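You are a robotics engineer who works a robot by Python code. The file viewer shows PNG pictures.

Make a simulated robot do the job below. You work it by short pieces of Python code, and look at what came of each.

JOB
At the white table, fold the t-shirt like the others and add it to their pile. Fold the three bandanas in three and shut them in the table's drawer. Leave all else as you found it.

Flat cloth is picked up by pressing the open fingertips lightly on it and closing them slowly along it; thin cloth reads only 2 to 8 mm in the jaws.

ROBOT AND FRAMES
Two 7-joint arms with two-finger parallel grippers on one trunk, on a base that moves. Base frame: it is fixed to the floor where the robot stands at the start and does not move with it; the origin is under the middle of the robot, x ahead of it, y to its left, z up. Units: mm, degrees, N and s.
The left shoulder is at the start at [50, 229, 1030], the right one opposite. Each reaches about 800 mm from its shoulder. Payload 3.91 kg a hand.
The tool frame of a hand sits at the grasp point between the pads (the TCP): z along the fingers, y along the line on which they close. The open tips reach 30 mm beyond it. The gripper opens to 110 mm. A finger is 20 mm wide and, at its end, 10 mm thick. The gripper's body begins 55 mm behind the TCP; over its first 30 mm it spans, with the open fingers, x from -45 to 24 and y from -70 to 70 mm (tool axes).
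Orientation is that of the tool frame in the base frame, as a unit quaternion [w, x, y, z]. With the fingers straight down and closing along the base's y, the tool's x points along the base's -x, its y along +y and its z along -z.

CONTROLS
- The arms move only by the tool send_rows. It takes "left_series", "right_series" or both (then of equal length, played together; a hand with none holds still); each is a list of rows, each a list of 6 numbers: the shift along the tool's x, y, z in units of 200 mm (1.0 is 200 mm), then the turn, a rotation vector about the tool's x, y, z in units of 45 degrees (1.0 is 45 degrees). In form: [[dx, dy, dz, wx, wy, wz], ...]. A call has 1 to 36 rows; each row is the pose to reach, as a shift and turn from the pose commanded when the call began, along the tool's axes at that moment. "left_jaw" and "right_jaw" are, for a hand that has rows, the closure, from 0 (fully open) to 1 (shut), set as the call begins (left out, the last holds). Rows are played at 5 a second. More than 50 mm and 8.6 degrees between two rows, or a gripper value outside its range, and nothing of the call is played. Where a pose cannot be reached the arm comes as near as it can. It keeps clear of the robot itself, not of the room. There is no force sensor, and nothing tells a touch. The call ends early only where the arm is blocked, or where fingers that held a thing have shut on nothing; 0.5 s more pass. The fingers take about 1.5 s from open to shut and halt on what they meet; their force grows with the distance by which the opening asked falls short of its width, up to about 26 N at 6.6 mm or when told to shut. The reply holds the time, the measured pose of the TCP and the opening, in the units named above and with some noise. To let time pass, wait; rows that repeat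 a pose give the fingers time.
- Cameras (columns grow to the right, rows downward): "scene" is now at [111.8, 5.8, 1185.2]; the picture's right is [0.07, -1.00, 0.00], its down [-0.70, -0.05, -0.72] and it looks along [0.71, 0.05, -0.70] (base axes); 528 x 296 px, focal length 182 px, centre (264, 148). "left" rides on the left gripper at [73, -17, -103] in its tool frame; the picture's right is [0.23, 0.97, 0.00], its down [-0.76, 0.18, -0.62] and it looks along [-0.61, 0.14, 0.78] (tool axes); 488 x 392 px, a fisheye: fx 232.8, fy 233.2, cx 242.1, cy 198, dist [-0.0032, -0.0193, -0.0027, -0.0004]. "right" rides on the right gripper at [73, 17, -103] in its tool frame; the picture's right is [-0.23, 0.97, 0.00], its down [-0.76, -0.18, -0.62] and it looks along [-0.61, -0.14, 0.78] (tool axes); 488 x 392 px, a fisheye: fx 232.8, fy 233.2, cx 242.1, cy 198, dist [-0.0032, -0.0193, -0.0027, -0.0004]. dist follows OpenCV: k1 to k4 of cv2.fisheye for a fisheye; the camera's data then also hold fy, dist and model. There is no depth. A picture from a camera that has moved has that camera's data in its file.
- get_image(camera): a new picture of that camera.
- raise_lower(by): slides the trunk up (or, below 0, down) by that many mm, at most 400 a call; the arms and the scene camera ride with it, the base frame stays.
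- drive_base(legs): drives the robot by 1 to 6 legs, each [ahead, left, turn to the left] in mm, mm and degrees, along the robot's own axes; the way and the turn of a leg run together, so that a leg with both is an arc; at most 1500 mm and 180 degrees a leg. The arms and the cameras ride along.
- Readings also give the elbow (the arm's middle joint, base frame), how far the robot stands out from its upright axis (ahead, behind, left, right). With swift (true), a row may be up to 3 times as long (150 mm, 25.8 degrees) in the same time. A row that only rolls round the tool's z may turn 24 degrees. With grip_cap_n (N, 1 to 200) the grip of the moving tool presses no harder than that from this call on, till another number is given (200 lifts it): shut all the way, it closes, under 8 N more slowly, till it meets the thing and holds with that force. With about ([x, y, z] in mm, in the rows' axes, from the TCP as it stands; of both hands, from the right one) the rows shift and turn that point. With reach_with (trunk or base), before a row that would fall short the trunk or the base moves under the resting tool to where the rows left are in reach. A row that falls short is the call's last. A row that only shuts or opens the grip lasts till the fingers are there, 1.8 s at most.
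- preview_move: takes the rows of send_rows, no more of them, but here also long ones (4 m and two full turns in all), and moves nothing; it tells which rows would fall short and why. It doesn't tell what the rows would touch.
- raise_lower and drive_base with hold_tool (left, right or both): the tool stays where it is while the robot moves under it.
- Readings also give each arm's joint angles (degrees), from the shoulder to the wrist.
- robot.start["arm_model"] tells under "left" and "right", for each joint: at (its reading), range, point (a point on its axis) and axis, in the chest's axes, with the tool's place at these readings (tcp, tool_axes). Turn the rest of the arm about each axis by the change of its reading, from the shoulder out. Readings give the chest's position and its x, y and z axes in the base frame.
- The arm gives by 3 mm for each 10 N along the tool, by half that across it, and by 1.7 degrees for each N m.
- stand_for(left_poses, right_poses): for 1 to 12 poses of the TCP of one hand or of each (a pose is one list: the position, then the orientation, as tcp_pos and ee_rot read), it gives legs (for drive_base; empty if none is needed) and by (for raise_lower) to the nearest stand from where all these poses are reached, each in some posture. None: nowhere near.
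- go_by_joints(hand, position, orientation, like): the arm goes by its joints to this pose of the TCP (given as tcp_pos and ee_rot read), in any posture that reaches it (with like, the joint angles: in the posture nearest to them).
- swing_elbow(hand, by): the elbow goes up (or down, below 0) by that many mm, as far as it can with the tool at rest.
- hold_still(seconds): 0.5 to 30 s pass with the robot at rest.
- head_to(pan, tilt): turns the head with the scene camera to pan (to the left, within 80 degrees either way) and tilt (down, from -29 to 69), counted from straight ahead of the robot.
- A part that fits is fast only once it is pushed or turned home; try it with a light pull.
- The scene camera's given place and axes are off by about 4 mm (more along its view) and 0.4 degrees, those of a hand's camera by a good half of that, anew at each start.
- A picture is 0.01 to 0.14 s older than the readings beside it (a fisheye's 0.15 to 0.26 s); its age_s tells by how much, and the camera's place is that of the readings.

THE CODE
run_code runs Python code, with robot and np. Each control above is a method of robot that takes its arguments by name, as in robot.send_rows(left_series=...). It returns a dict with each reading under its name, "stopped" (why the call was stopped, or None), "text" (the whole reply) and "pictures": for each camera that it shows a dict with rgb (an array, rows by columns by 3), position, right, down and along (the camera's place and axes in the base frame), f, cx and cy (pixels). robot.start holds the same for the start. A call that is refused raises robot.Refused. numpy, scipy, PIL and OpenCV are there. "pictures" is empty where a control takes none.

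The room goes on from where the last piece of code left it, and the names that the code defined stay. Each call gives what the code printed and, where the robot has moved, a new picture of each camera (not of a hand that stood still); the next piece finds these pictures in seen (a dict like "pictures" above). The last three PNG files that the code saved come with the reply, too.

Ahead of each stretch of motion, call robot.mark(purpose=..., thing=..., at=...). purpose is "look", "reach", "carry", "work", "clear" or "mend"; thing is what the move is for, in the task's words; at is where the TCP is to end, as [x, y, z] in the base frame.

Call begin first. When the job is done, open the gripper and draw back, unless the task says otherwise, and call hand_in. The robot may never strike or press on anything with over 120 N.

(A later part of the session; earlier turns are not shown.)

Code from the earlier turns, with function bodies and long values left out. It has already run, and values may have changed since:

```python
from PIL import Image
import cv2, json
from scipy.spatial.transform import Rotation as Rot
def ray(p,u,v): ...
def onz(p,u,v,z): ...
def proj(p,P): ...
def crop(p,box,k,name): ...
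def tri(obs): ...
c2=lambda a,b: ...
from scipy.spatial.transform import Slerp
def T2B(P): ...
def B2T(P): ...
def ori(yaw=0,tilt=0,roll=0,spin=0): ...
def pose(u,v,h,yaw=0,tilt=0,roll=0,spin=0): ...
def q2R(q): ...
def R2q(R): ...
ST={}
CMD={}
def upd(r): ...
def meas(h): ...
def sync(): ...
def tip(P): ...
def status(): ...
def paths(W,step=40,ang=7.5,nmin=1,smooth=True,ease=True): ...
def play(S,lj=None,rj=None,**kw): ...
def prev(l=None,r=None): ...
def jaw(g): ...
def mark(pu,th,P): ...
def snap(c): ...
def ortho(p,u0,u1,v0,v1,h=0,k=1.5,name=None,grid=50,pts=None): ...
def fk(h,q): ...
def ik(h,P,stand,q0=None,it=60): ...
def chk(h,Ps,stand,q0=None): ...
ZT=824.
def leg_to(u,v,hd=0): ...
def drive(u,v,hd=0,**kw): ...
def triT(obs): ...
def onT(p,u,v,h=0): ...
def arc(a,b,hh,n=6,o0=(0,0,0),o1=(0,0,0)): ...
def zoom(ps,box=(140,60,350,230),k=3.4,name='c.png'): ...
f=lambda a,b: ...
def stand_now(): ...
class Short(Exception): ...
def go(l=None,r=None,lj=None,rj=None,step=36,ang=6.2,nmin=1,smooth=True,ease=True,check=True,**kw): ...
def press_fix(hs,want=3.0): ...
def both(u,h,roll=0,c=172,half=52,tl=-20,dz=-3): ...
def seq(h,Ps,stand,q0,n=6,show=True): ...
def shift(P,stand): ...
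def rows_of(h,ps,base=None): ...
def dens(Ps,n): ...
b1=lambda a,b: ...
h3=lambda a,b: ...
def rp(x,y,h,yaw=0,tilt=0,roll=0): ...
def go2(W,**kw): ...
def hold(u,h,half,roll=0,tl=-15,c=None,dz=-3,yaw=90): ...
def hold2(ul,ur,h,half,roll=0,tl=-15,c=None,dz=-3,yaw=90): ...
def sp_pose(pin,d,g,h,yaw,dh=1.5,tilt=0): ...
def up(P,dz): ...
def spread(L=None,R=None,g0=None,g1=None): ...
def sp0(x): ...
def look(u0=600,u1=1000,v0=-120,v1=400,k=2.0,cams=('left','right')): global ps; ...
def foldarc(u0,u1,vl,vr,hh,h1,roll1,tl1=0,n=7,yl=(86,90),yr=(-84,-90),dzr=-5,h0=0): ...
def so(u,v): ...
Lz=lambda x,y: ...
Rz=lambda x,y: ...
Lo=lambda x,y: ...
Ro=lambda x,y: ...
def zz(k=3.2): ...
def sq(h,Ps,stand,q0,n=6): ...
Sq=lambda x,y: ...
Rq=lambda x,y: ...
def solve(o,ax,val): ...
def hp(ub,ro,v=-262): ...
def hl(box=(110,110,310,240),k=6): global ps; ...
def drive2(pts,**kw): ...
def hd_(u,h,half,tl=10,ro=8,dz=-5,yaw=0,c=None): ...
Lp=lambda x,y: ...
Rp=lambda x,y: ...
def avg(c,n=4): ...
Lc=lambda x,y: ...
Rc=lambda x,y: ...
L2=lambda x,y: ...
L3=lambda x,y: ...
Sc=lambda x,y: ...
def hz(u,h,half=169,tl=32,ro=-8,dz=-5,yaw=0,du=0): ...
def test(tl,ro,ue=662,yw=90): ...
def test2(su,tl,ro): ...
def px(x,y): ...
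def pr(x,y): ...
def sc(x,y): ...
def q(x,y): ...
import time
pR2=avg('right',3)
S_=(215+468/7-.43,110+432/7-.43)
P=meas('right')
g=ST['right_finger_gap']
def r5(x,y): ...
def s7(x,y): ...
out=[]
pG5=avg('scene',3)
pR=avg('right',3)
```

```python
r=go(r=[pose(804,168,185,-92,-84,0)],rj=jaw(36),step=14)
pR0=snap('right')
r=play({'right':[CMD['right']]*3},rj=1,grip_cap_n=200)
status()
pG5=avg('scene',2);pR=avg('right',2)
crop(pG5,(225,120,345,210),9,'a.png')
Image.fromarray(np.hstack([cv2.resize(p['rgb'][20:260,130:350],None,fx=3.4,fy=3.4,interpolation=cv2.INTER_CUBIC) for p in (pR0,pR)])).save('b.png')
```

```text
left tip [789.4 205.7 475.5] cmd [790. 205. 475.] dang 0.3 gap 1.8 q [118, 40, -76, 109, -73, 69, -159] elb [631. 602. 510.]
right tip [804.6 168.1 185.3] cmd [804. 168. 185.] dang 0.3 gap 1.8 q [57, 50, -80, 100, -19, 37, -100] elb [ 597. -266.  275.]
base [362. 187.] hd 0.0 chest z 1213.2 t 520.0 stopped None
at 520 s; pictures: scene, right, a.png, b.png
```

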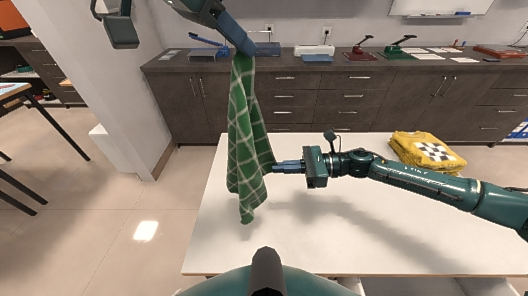

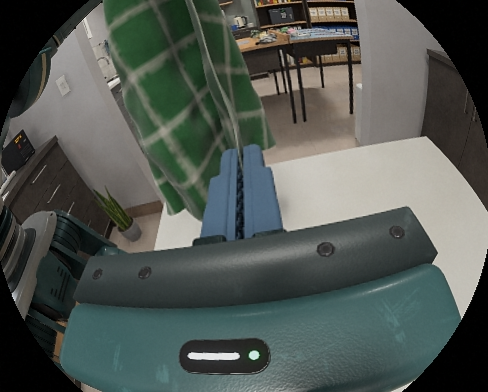

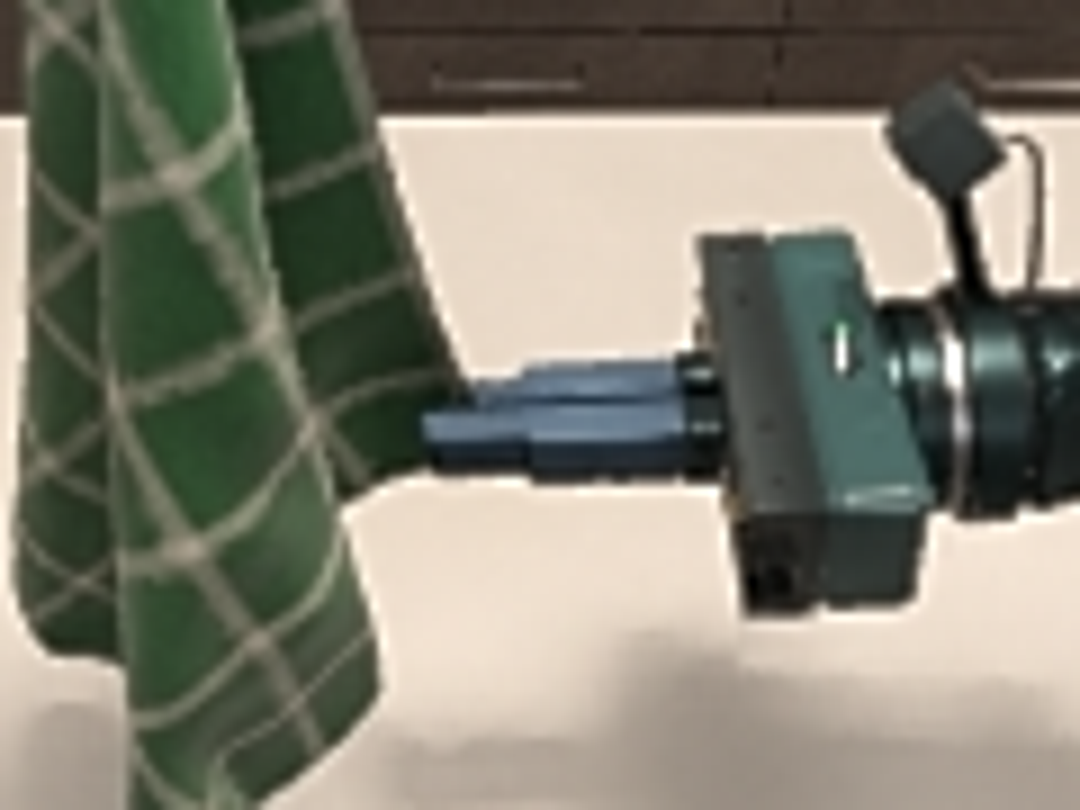

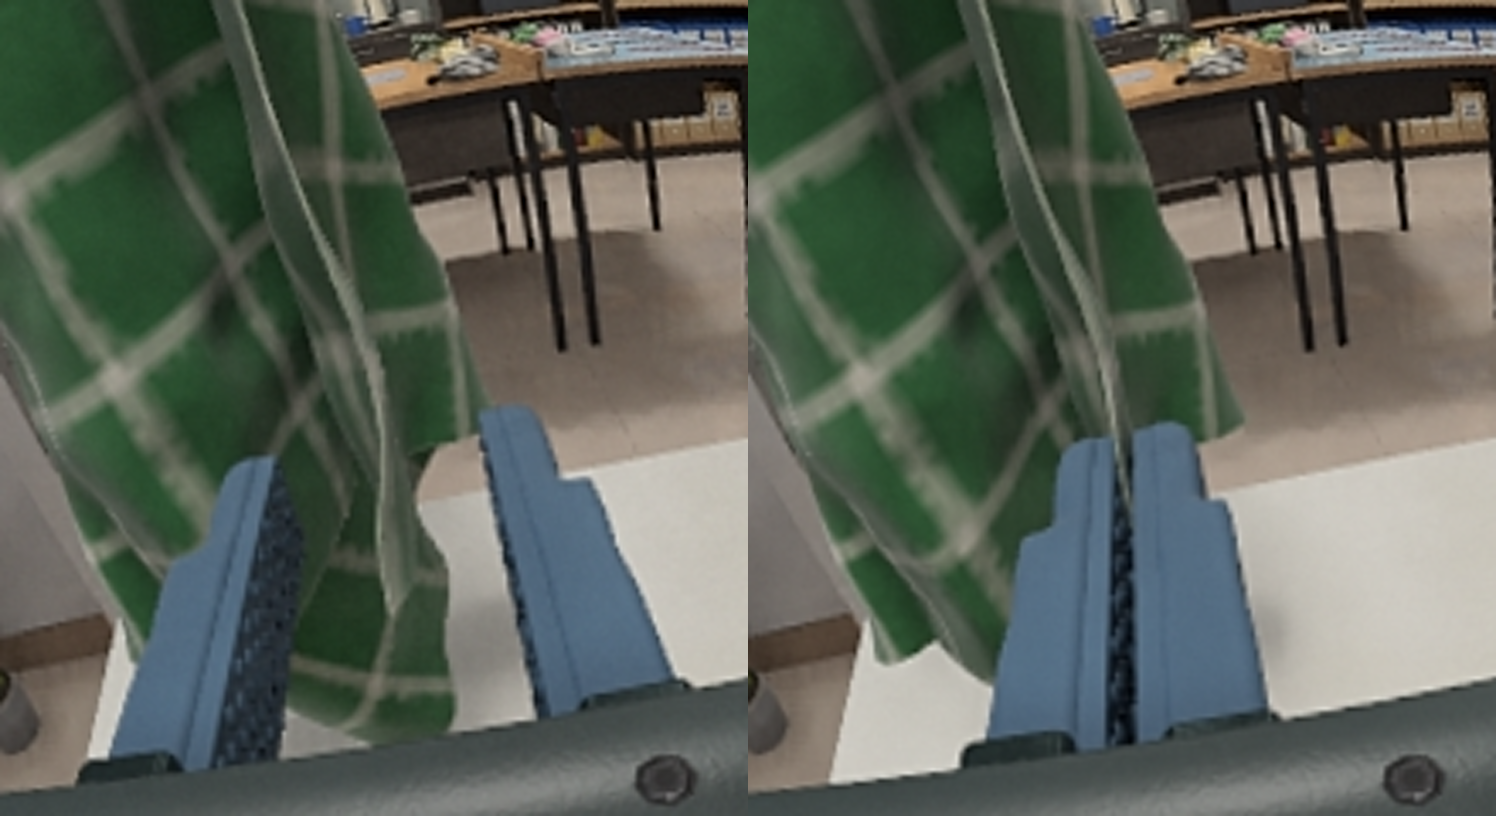

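```python
CB=176
L0=CMD['left'];R0_=CMD['right']
def Rm(P): return P[1]
Lend=pose(785,CB+146,380,8,32,-8);Rend=pose(785,CB-146,375,-25,32,8)
Rmid=pose(795,60,270,-70,-15,20)
slL=Slerp([0,1],Rot.from_matrix([L0[1],Lend[1]]));slR=Slerp([0,1],Rot.from_matrix([R0_[1],Rend[1]]))
Lw=[];Rw=[]
for t in (.25,.5,.75,1):
    a=np.radians(7.3+(89-7.3)*t);c=np.array([797,186.5,330])+(np.array([785,CB,377.5])-[797,186.5,330])*t;hh=146-5*np.sin(np.pi*t)
    d=np.array([-7*(1-t),hh*np.sin(a),hh*np.cos(a)])
    for W,sl,s in((Lw,slL,1),(Rw,slR,-1)):
        R_=sl(t).as_matrix();p=c+s*d;W.append((T2B([p[0],p[1],ZT+p[2]])-30*R_[:,2],R_))
for h,W in(('left',Lw),('right',Rw)):
    for e,q_,w in sq(h,[CMD[h]]+W,stand_now(),ST[h+'_joint angles']): print(h,round(e,1),np.round(q_).astype(int).tolist())
mark('work','green bandana',Rw[-1])
r=go(Lw,Rw,step=24,ang=5.5)
status()
pG5=avg('scene',2)
crop(pG5,(130,0,420,260),4,'a.png')
```

```text
left 0.0 [118, 40, -76, 109, -73, 69, -159]
left 0.1 [122, 45, -78, 114, -76, 73, -144]
left 0.1 [124, 49, -82, 118, -80, 78, -129]
left 0.1 [126, 49, -86, 122, -84, 82, -113]
left 0.2 [125, 46, -91, 124, -87, 86, -95]
right 0.0 [57, 49, -80, 99, -19, 38, -101]
right 0.0 [83, 56, -92, 106, -43, 45, -86]
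right 0.0 [103, 56, -97, 112, -63, 60, -76]
right 0.0 [118, 51, -97, 118, -77, 77, -75]
right 0.5 [130, 43, -97, 124, -87, 91, -79]
left tip [784.8 321.1 380.8] cmd [785. 322. 380.] dang 0.3 gap 2.2 q [125, 46, -90, 125, -87, 86, -94] elb [601. 627. 522.]
right tip [785.3  31.5 375.6] cmd [785.  30. 375.] dang 0.3 gap 1.8 q [129, 44, -96, 125, -88, 92, -78] elb [ 601. -241.  540.]
base [362. 187.] hd 0.0 chest z 1213.9 t 525.0 stopped None
at 526 s; pictures: scene, right, left, a.png
```

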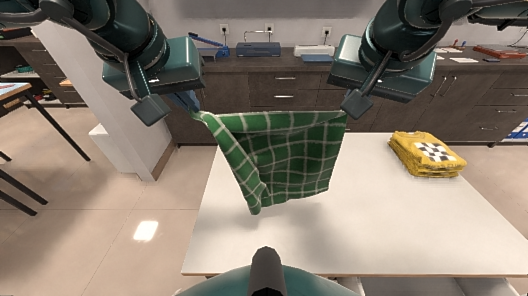

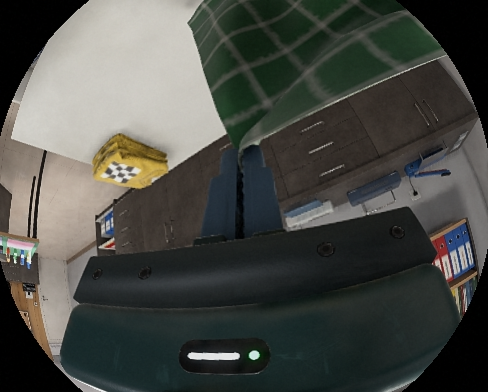

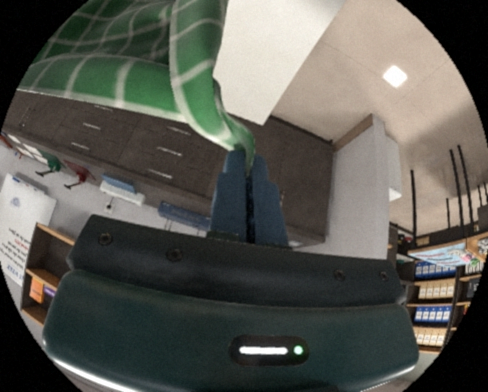

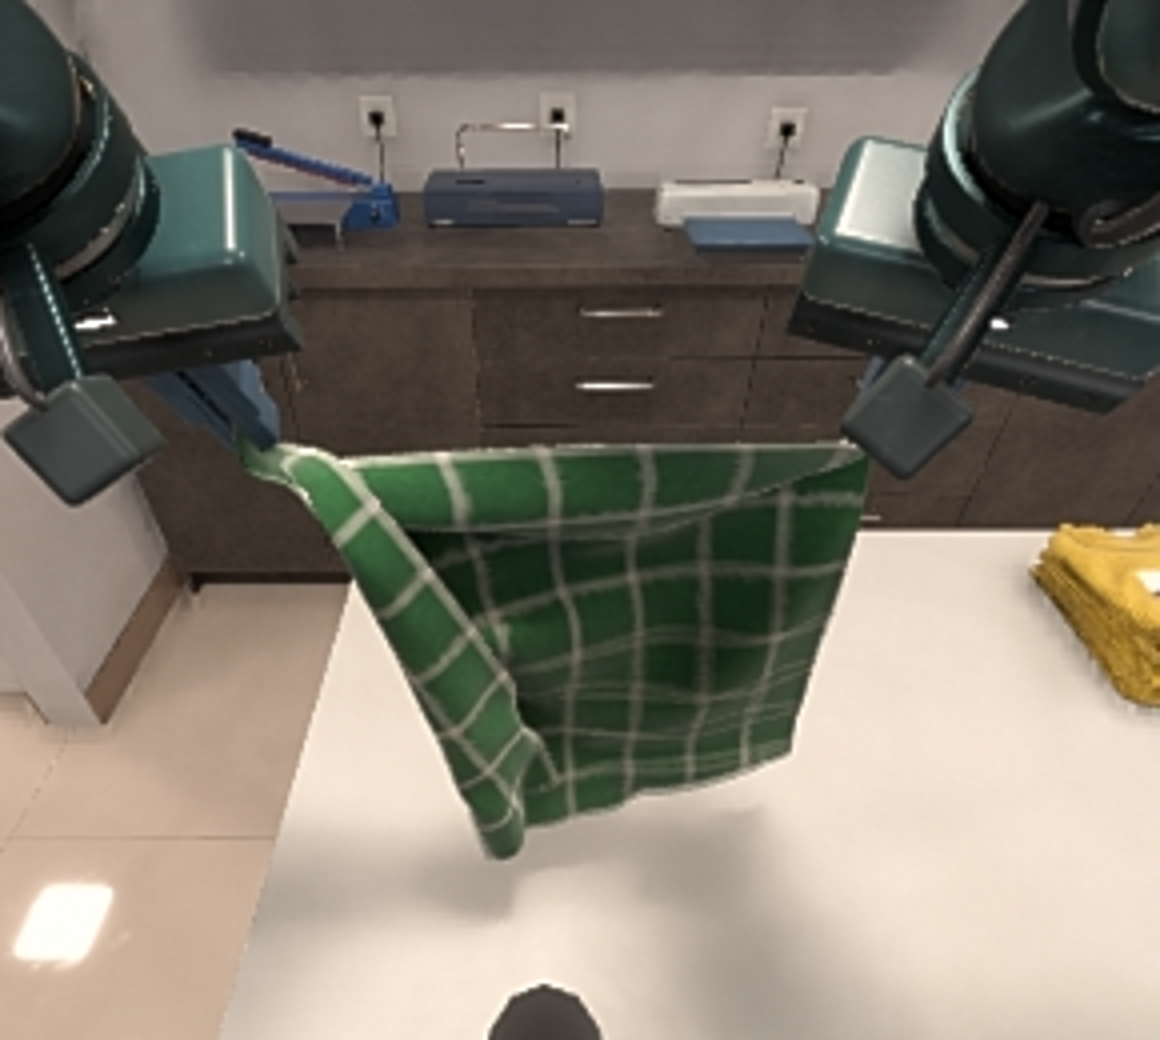

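```python
mark('carry','green bandana',pose(523,30,375,-25,32,8))
r=drive2([(100,186,0)])
status()
pG5=avg('scene',2)
crop(pG5,(130,0,420,260),4,'a.png')
qL=ST['left_joint angles'];qR=ST['right_joint angles']
for P in [pose(500,130,310,-70,15),pose(500,130,310,-90,15),pose(500,130,310,-50,25)]:
    e,q_,w=sq('right',[CMD['right'],P],stand_now(),qR)[-1];print('R',round(e,1),np.round(q_).astype(int).tolist())
for P in [pose(490,225,30,90,-80),pose(470,225,30,110,-80),pose(490,225,30,60,-40)]:
    e,q_,w=sq('left',[CMD['left'],P],stand_now(),qL)[-1];print('L',round(e,1),np.round(q_).astype(int).tolist())
```

```text
left tip [522.5 320.1 381. ] cmd [522.5 320.1 381. ] dang 0.0 gap 1.9 q [125, 46, -90, 125, -87, 86, -94] elb [339. 625. 522.]
right tip [522.8  29.1 376. ] cmd [522.8  29.1 376. ] dang 0.0 gap 1.8 q [129, 44, -96, 125, -88, 92, -78] elb [ 338. -242.  540.]
base [101. 185.] hd 0.3 chest z 1214.2 t 528.4 stopped None
R 0.0 [122, 16, -101, 101, -68, 97, -30]
R 0.0 [122, 14, -103, 96, -63, 98, -13]
R 0.0 [123, 13, -101, 107, -76, 98, -42]
L 0.3 [40, 45, -80, 87, -21, 44, -119]
L 0.2 [12, 48, -56, 104, -33, 21, -115]
L 0.2 [72, 35, -101, 90, -63, 56, -81]
at 530 s; pictures: scene, right, left, a.png
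```

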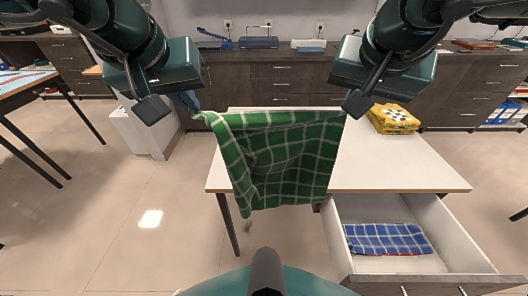

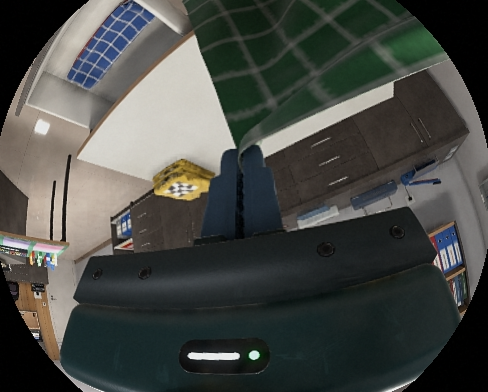

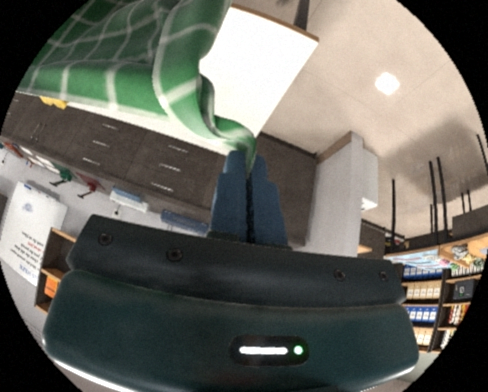

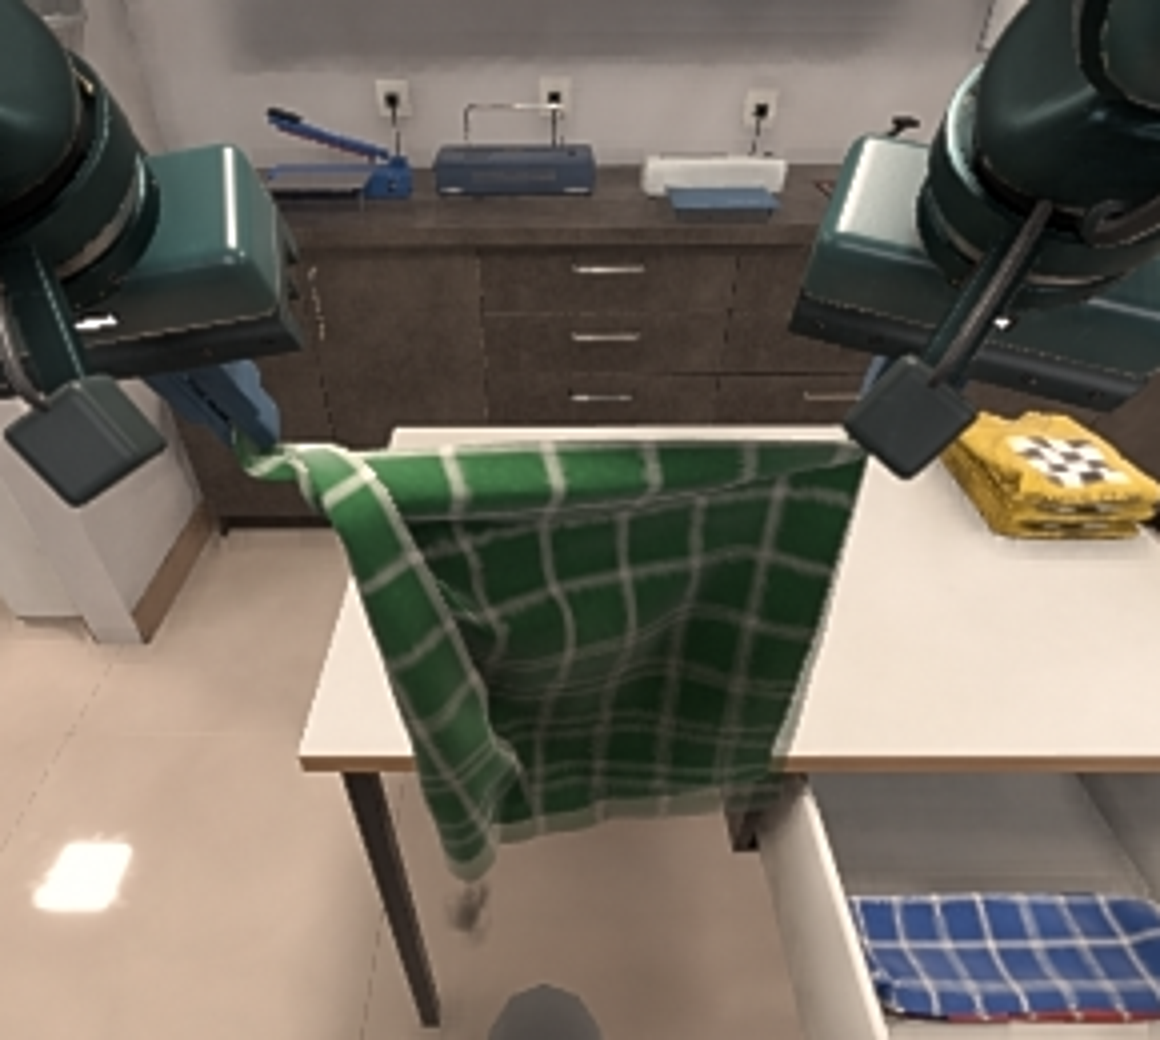

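```python
mark('mend','green bandana',pose(505,215,72,35,10,-30))
Lw=[pose(515,338,250,15,26,-16),pose(508,290,130,25,18,-25),pose(505,220,75,35,10,-32)]
Rw=[pose(515,85,358,-42,28,5),pose(508,122,345,-60,23,2),pose(505,140,340,-75,18,0)]
for a,b in zip(Lw,Rw): print(np.linalg.norm(tip(a)-tip(b)).round())
r=go(Lw,Rw,step=30)
r=go(l=[pose(505,222,75,35,10,-32),pose(502,262,70,60,-25,-22),pose(500,305,55,90,-72,0)],lj=jaw(50),step=[1.2,20,25],ang=7)
time.sleep(2.5)
status()
pG5=avg('scene',3);pL=avg('left',3)
crop(pG5,(180,20,380,280),4,'a.png')
Image.fromarray(cv2.resize(pL['rgb'][0:260,60:420],None,fx=3.6,fy=3.6,interpolation=cv2.INTER_CUBIC)).save('b.png')
```

```text
275.0
273.0
277.0
left tip [500.  305.9  54.6] cmd [500. 305.  55.] dang 0.2 gap 50.4 q [42, 58, -76, 93, -30, 48, -108] elb [277. 667. 258.]
right tip [505.1 140.2 339.6] cmd [505. 140. 340.] dang 0.2 gap 1.8 q [124, 11, -100, 93, -65, 102, -28] elb [410. -83. 558.]
base [101. 185.] hd 0.3 chest z 1213.4 t 539.3 stopped None
at 539 s; pictures: scene, right, left, a.png, b.png
```

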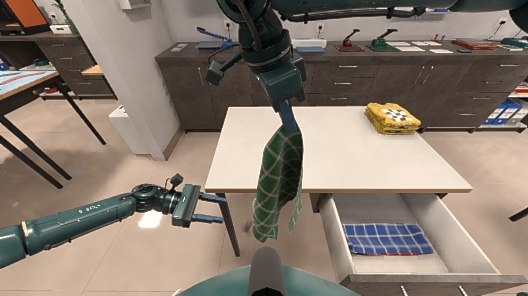

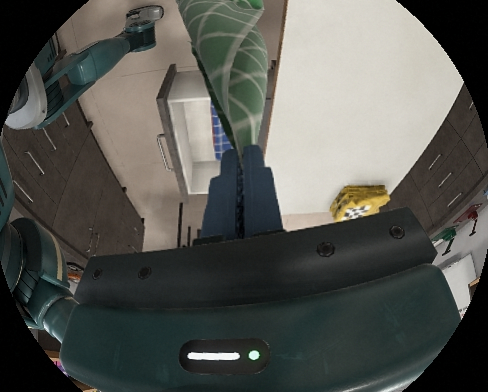

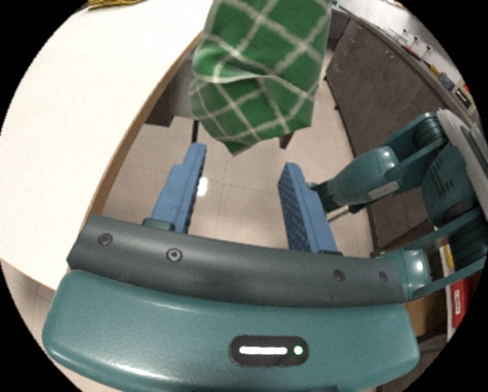

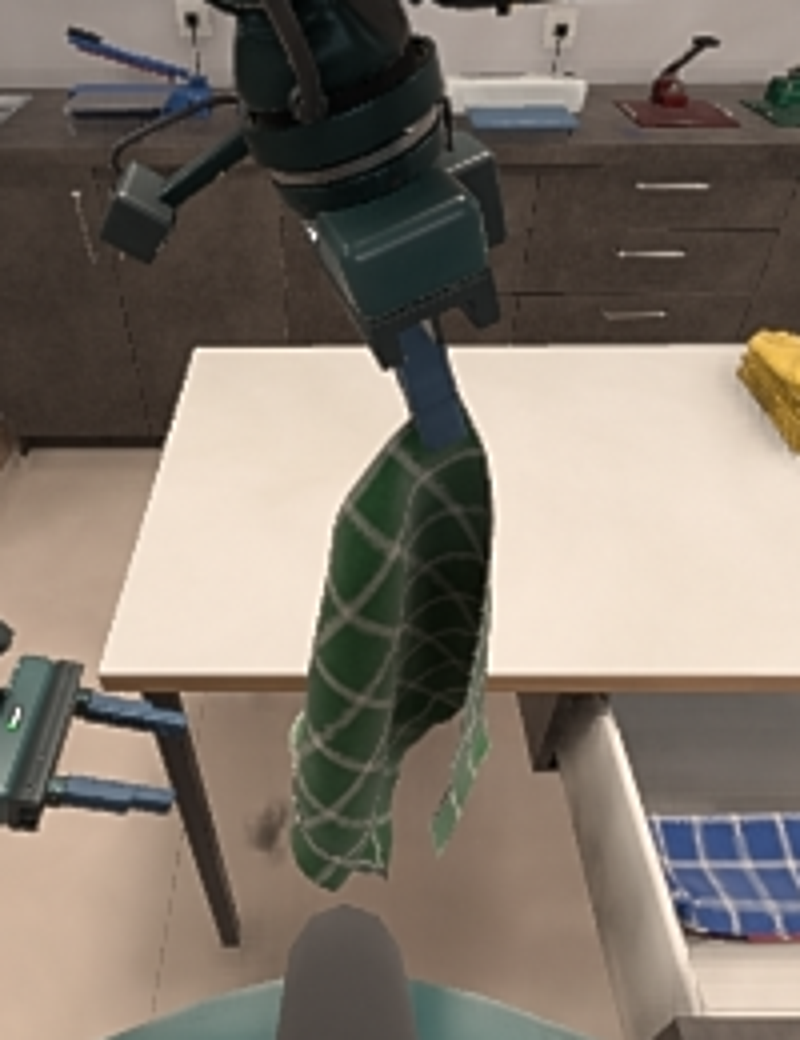

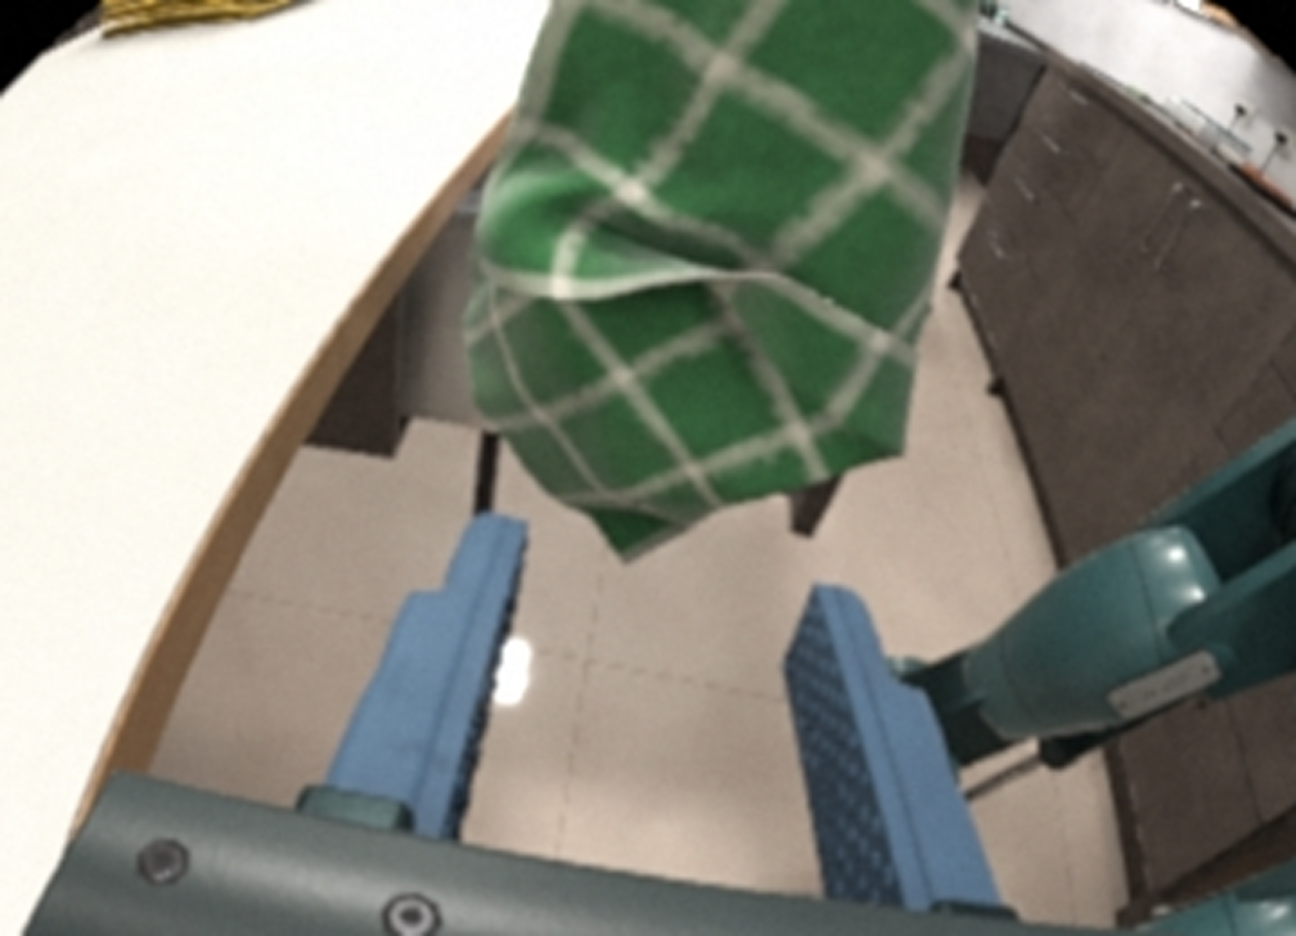

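```python
pG5=avg('scene',8);pL=avg('left',8);pR=avg('right',4)
crop(pG5,(235,170,315,250),13,'a.png')
Image.fromarray(cv2.resize(pL['rgb'][10:165,180:330],None,fx=7,fy=7,interpolation=cv2.INTER_CUBIC)).save('b.png')
Image.fromarray(cv2.resize(pR['rgb'][0:160,160:300],None,fx=6,fy=6,interpolation=cv2.INTER_CUBIC)).save('c.png')
```

```text
at 539 s; pictures: a.png, b.png, c.png
```

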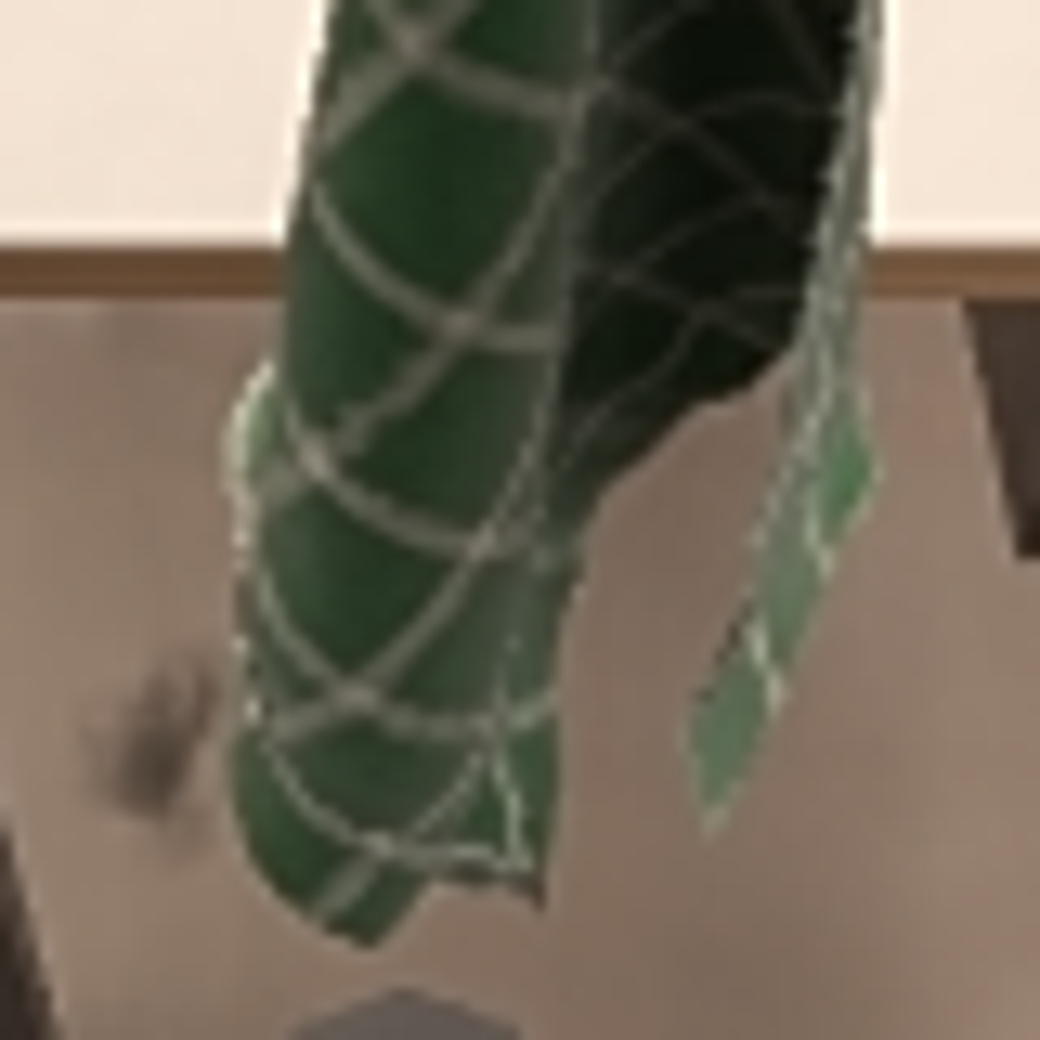

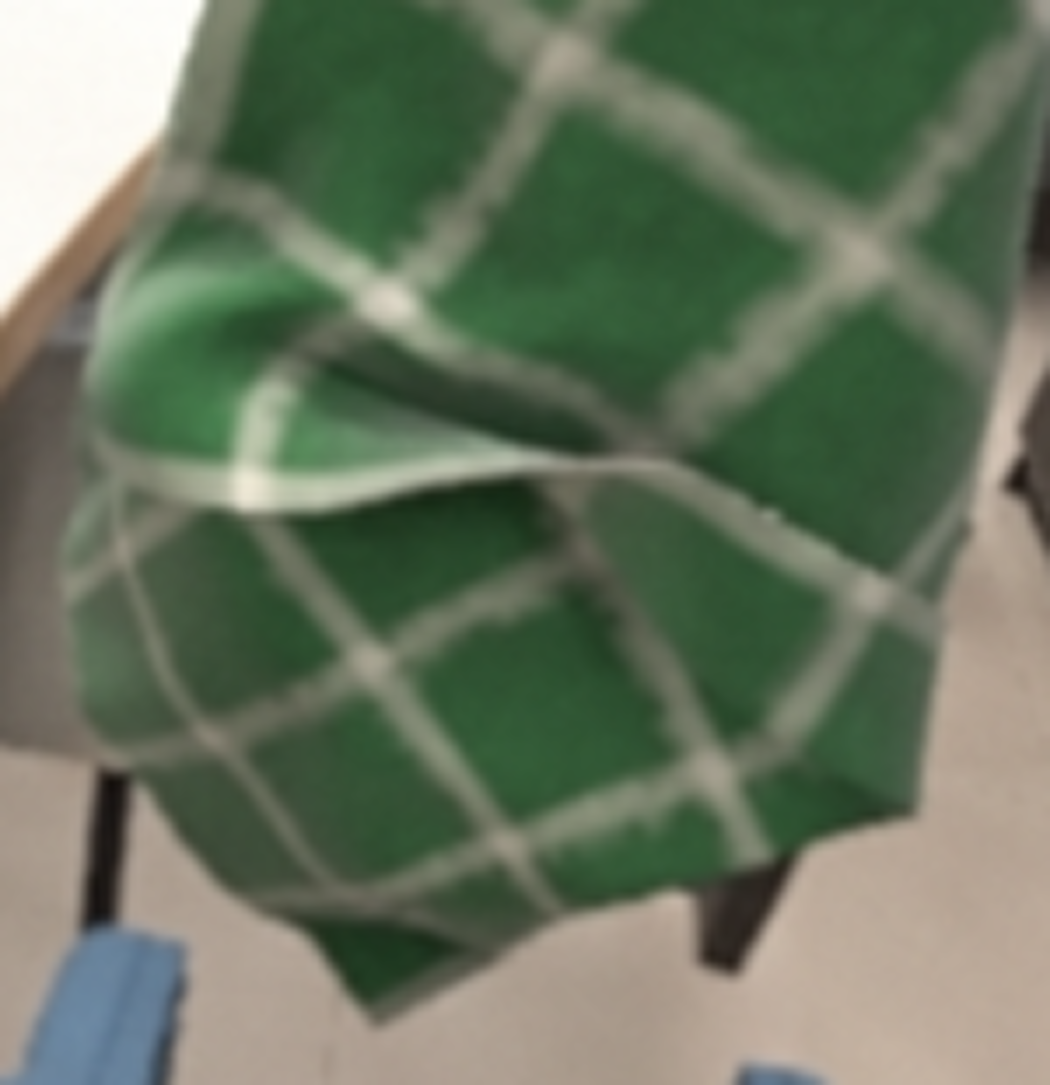

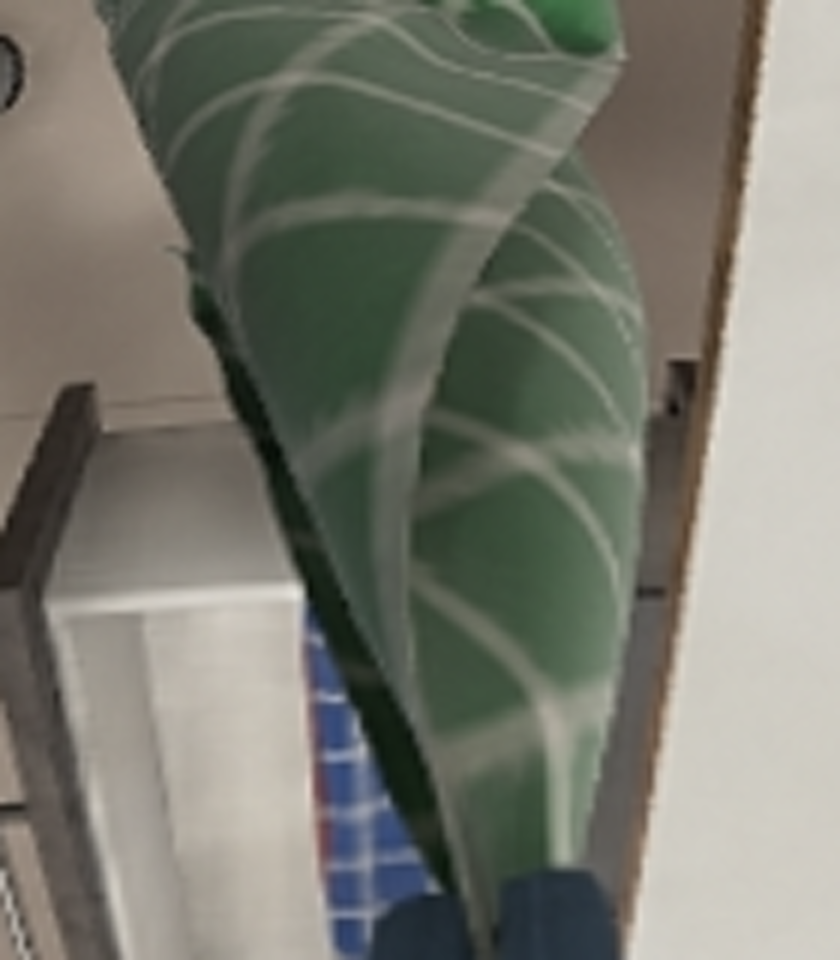

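```python
mark('mend','green bandana',pose(505,140,340,0,25,0))
r=go(r=[pose(505,140,340,0,25,0)],ang=5)
time.sleep(2.8)
status()
pG5=avg('scene',4);pL=avg('left',4)
crop(pG5,(215,160,325,260),10,'a.png')
Image.fromarray(cv2.resize(pL['rgb'][0:200,130:370],None,fx=5,fy=5,interpolation=cv2.INTER_CUBIC)).save('b.png')
```

```text
left tip [499.7 305.6  54.4] cmd [500. 305.  55.] dang 0.3 gap 50.4 q [42, 58, -76, 93, -30, 48, -108] elb [278. 666. 258.]
right tip [505.  140.  339.9] cmd [505. 140. 340.] dang 0.2 gap 1.8 q [121, 26, -91, 117, -84, 89, -88] elb [ 400. -160.  538.]
base [101. 185.] hd 0.3 chest z 1213.9 t 543.1 stopped None
at 544 s; pictures: scene, right, a.png, b.png
```

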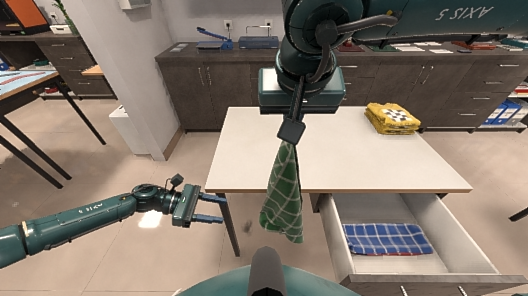

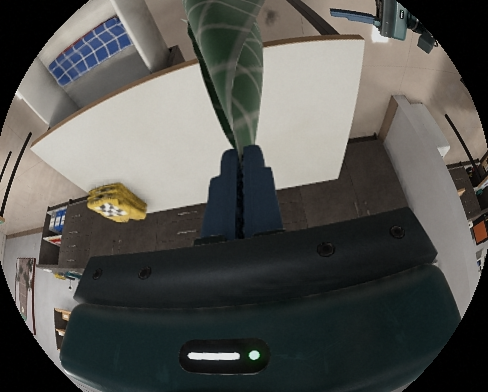

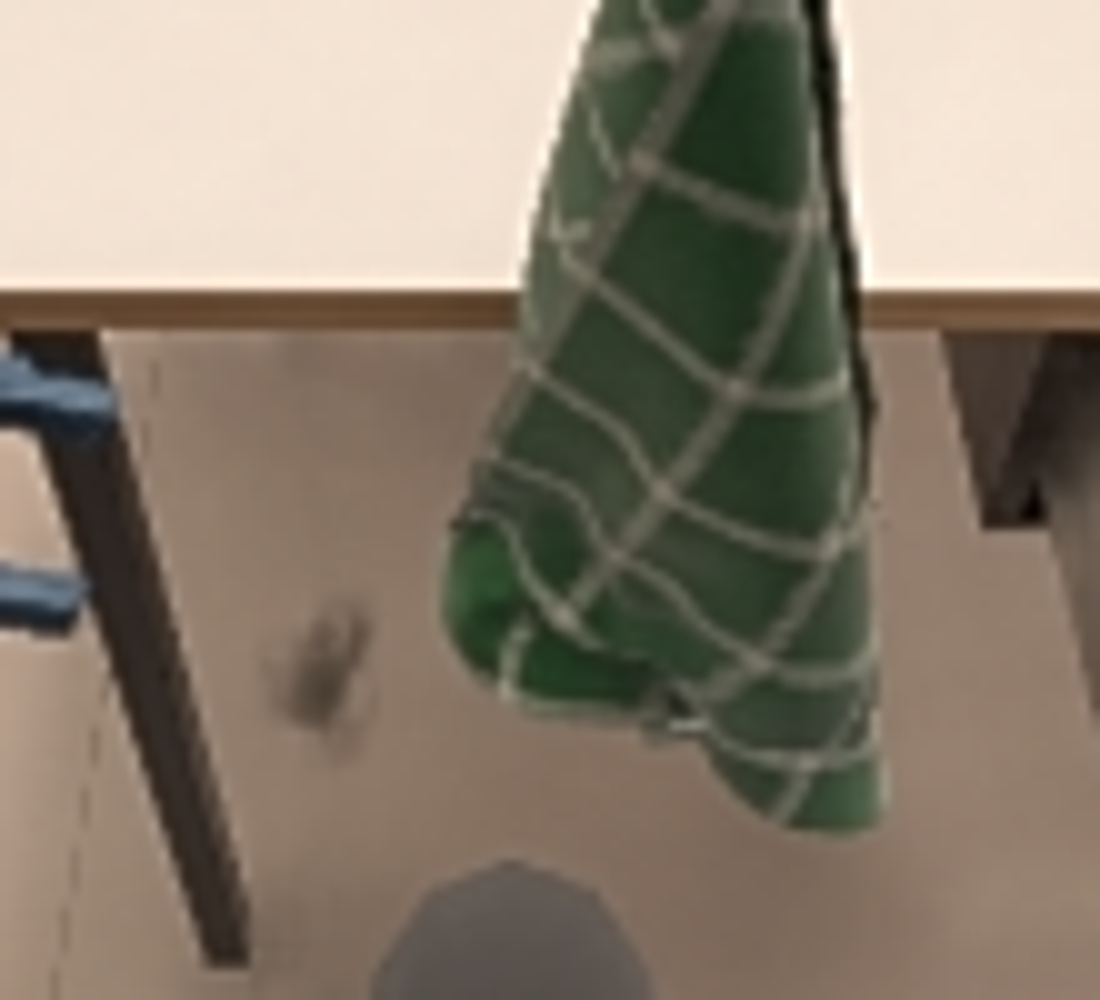

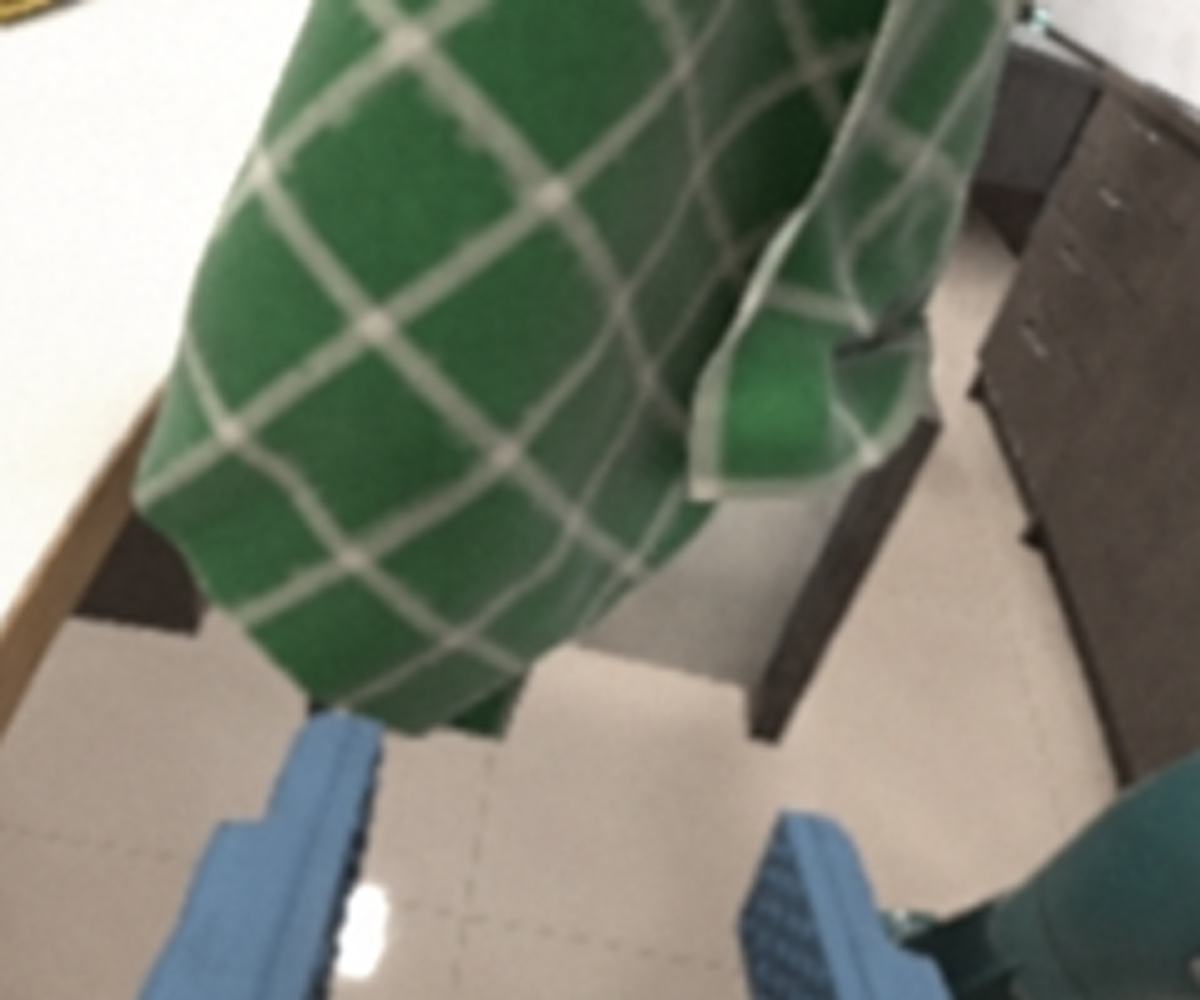

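```python
def l5(x,y): return (130+x/5-.4,y/5-.4)
def s10(x,y): return (215+x/10-.45,160+y/10-.45)
for k,(a,b) in {'b1':((868,462),(508,695)),'x11':((868,328),(565,615)),'e1':((762,293),(462,520)),'e2':((835,205),(480,468)),'tip?':((692,500),(448,600)),'tip??':((692,500),(448,560))}.items():
    print(k,triT([(pL,*l5(*a)),(pG5,*s10(*b))]))
c=pL['position'];d=ray(pL,*l5(692,500))
for s in (170,190,210,230,250):
    X=c+s*d;print(s,(B2T(X)-[0,0,ZT]).round(1),((proj(pG5,X)-[215,160]+.45)*10).round())
P=meas('left');g=ST['left_finger_gap']
for s in (1,-1):
    X=P[0]+30*P[1][:,2]+s*(g/2+3)*P[1][:,1];m=proj(pG5,X);print(((m-[215,160]+.45)*10).round())
```

```text
b1 (array([438.8, 181. ,  50.2]), [2.1, 2.1])
x11 (array([447.5, 166.4,  76.7]), [1.1, 1.1])
e1 (array([474. , 193.3,  85. ]), [4.4, 4.4])
e2 (array([470.5, 189.7, 109.2]), [0.4, 0.4])
tip? (array([474.5, 197.8,  36.7]), [3.9, 3.9])
tip?? (array([479.4, 199.9,  41.1]), [1.1, 1.1])
170 [490.6 265.4  79.4] [215. 460.]
190 [487.4 248.5  69.3] [276. 489.]
210 [484.2 231.5  59.2] [336. 517.]
230 [481.1 214.5  49.1] [396. 545.]
250 [477.9 197.6  39. ] [454. 572.]
[ 76. 567.]
[107. 394.]
at 544 s; pictures: none, as the robot has not moved
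```

```python
pL0=pL
mark('mend','green bandana',pose(456,182,55,70,-80))
r=go(l=[pose(485,260,55,78,-78,0),pose(470,220,55,70,-80,0)],lj=jaw(54),step=[22,16])
status()
pG5=avg('scene',4);pL=avg('left',4)
crop(pG5,(215,160,325,260),10,'a.png')
Image.fromarray(cv2.resize(pL['rgb'][20:220,130:370],None,fx=5,fy=5,interpolation=cv2.INTER_CUBIC)).save('b.png')
print((proj(pL,T2B([480,204,ZT+43]))-[130,20]+.4)*5)
```

```text
left tip [469.4 220.6  54.5] cmd [470. 220.  55.] dang 0.3 gap 54.4 q [46, 40, -78, 80, -33, 65, -110] elb [333. 598. 217.]
right tip [505.  140.1 339.8] cmd [505. 140. 340.] dang 0.2 gap 1.8 q [121, 26, -91, 117, -84, 89, -88] elb [ 400. -160.  538.]
base [101. 185.] hd 0.3 chest z 1213.9 t 546.0 stopped None
[445.1 688. ]
at 546 s; pictures: scene, left, a.png, b.png
```

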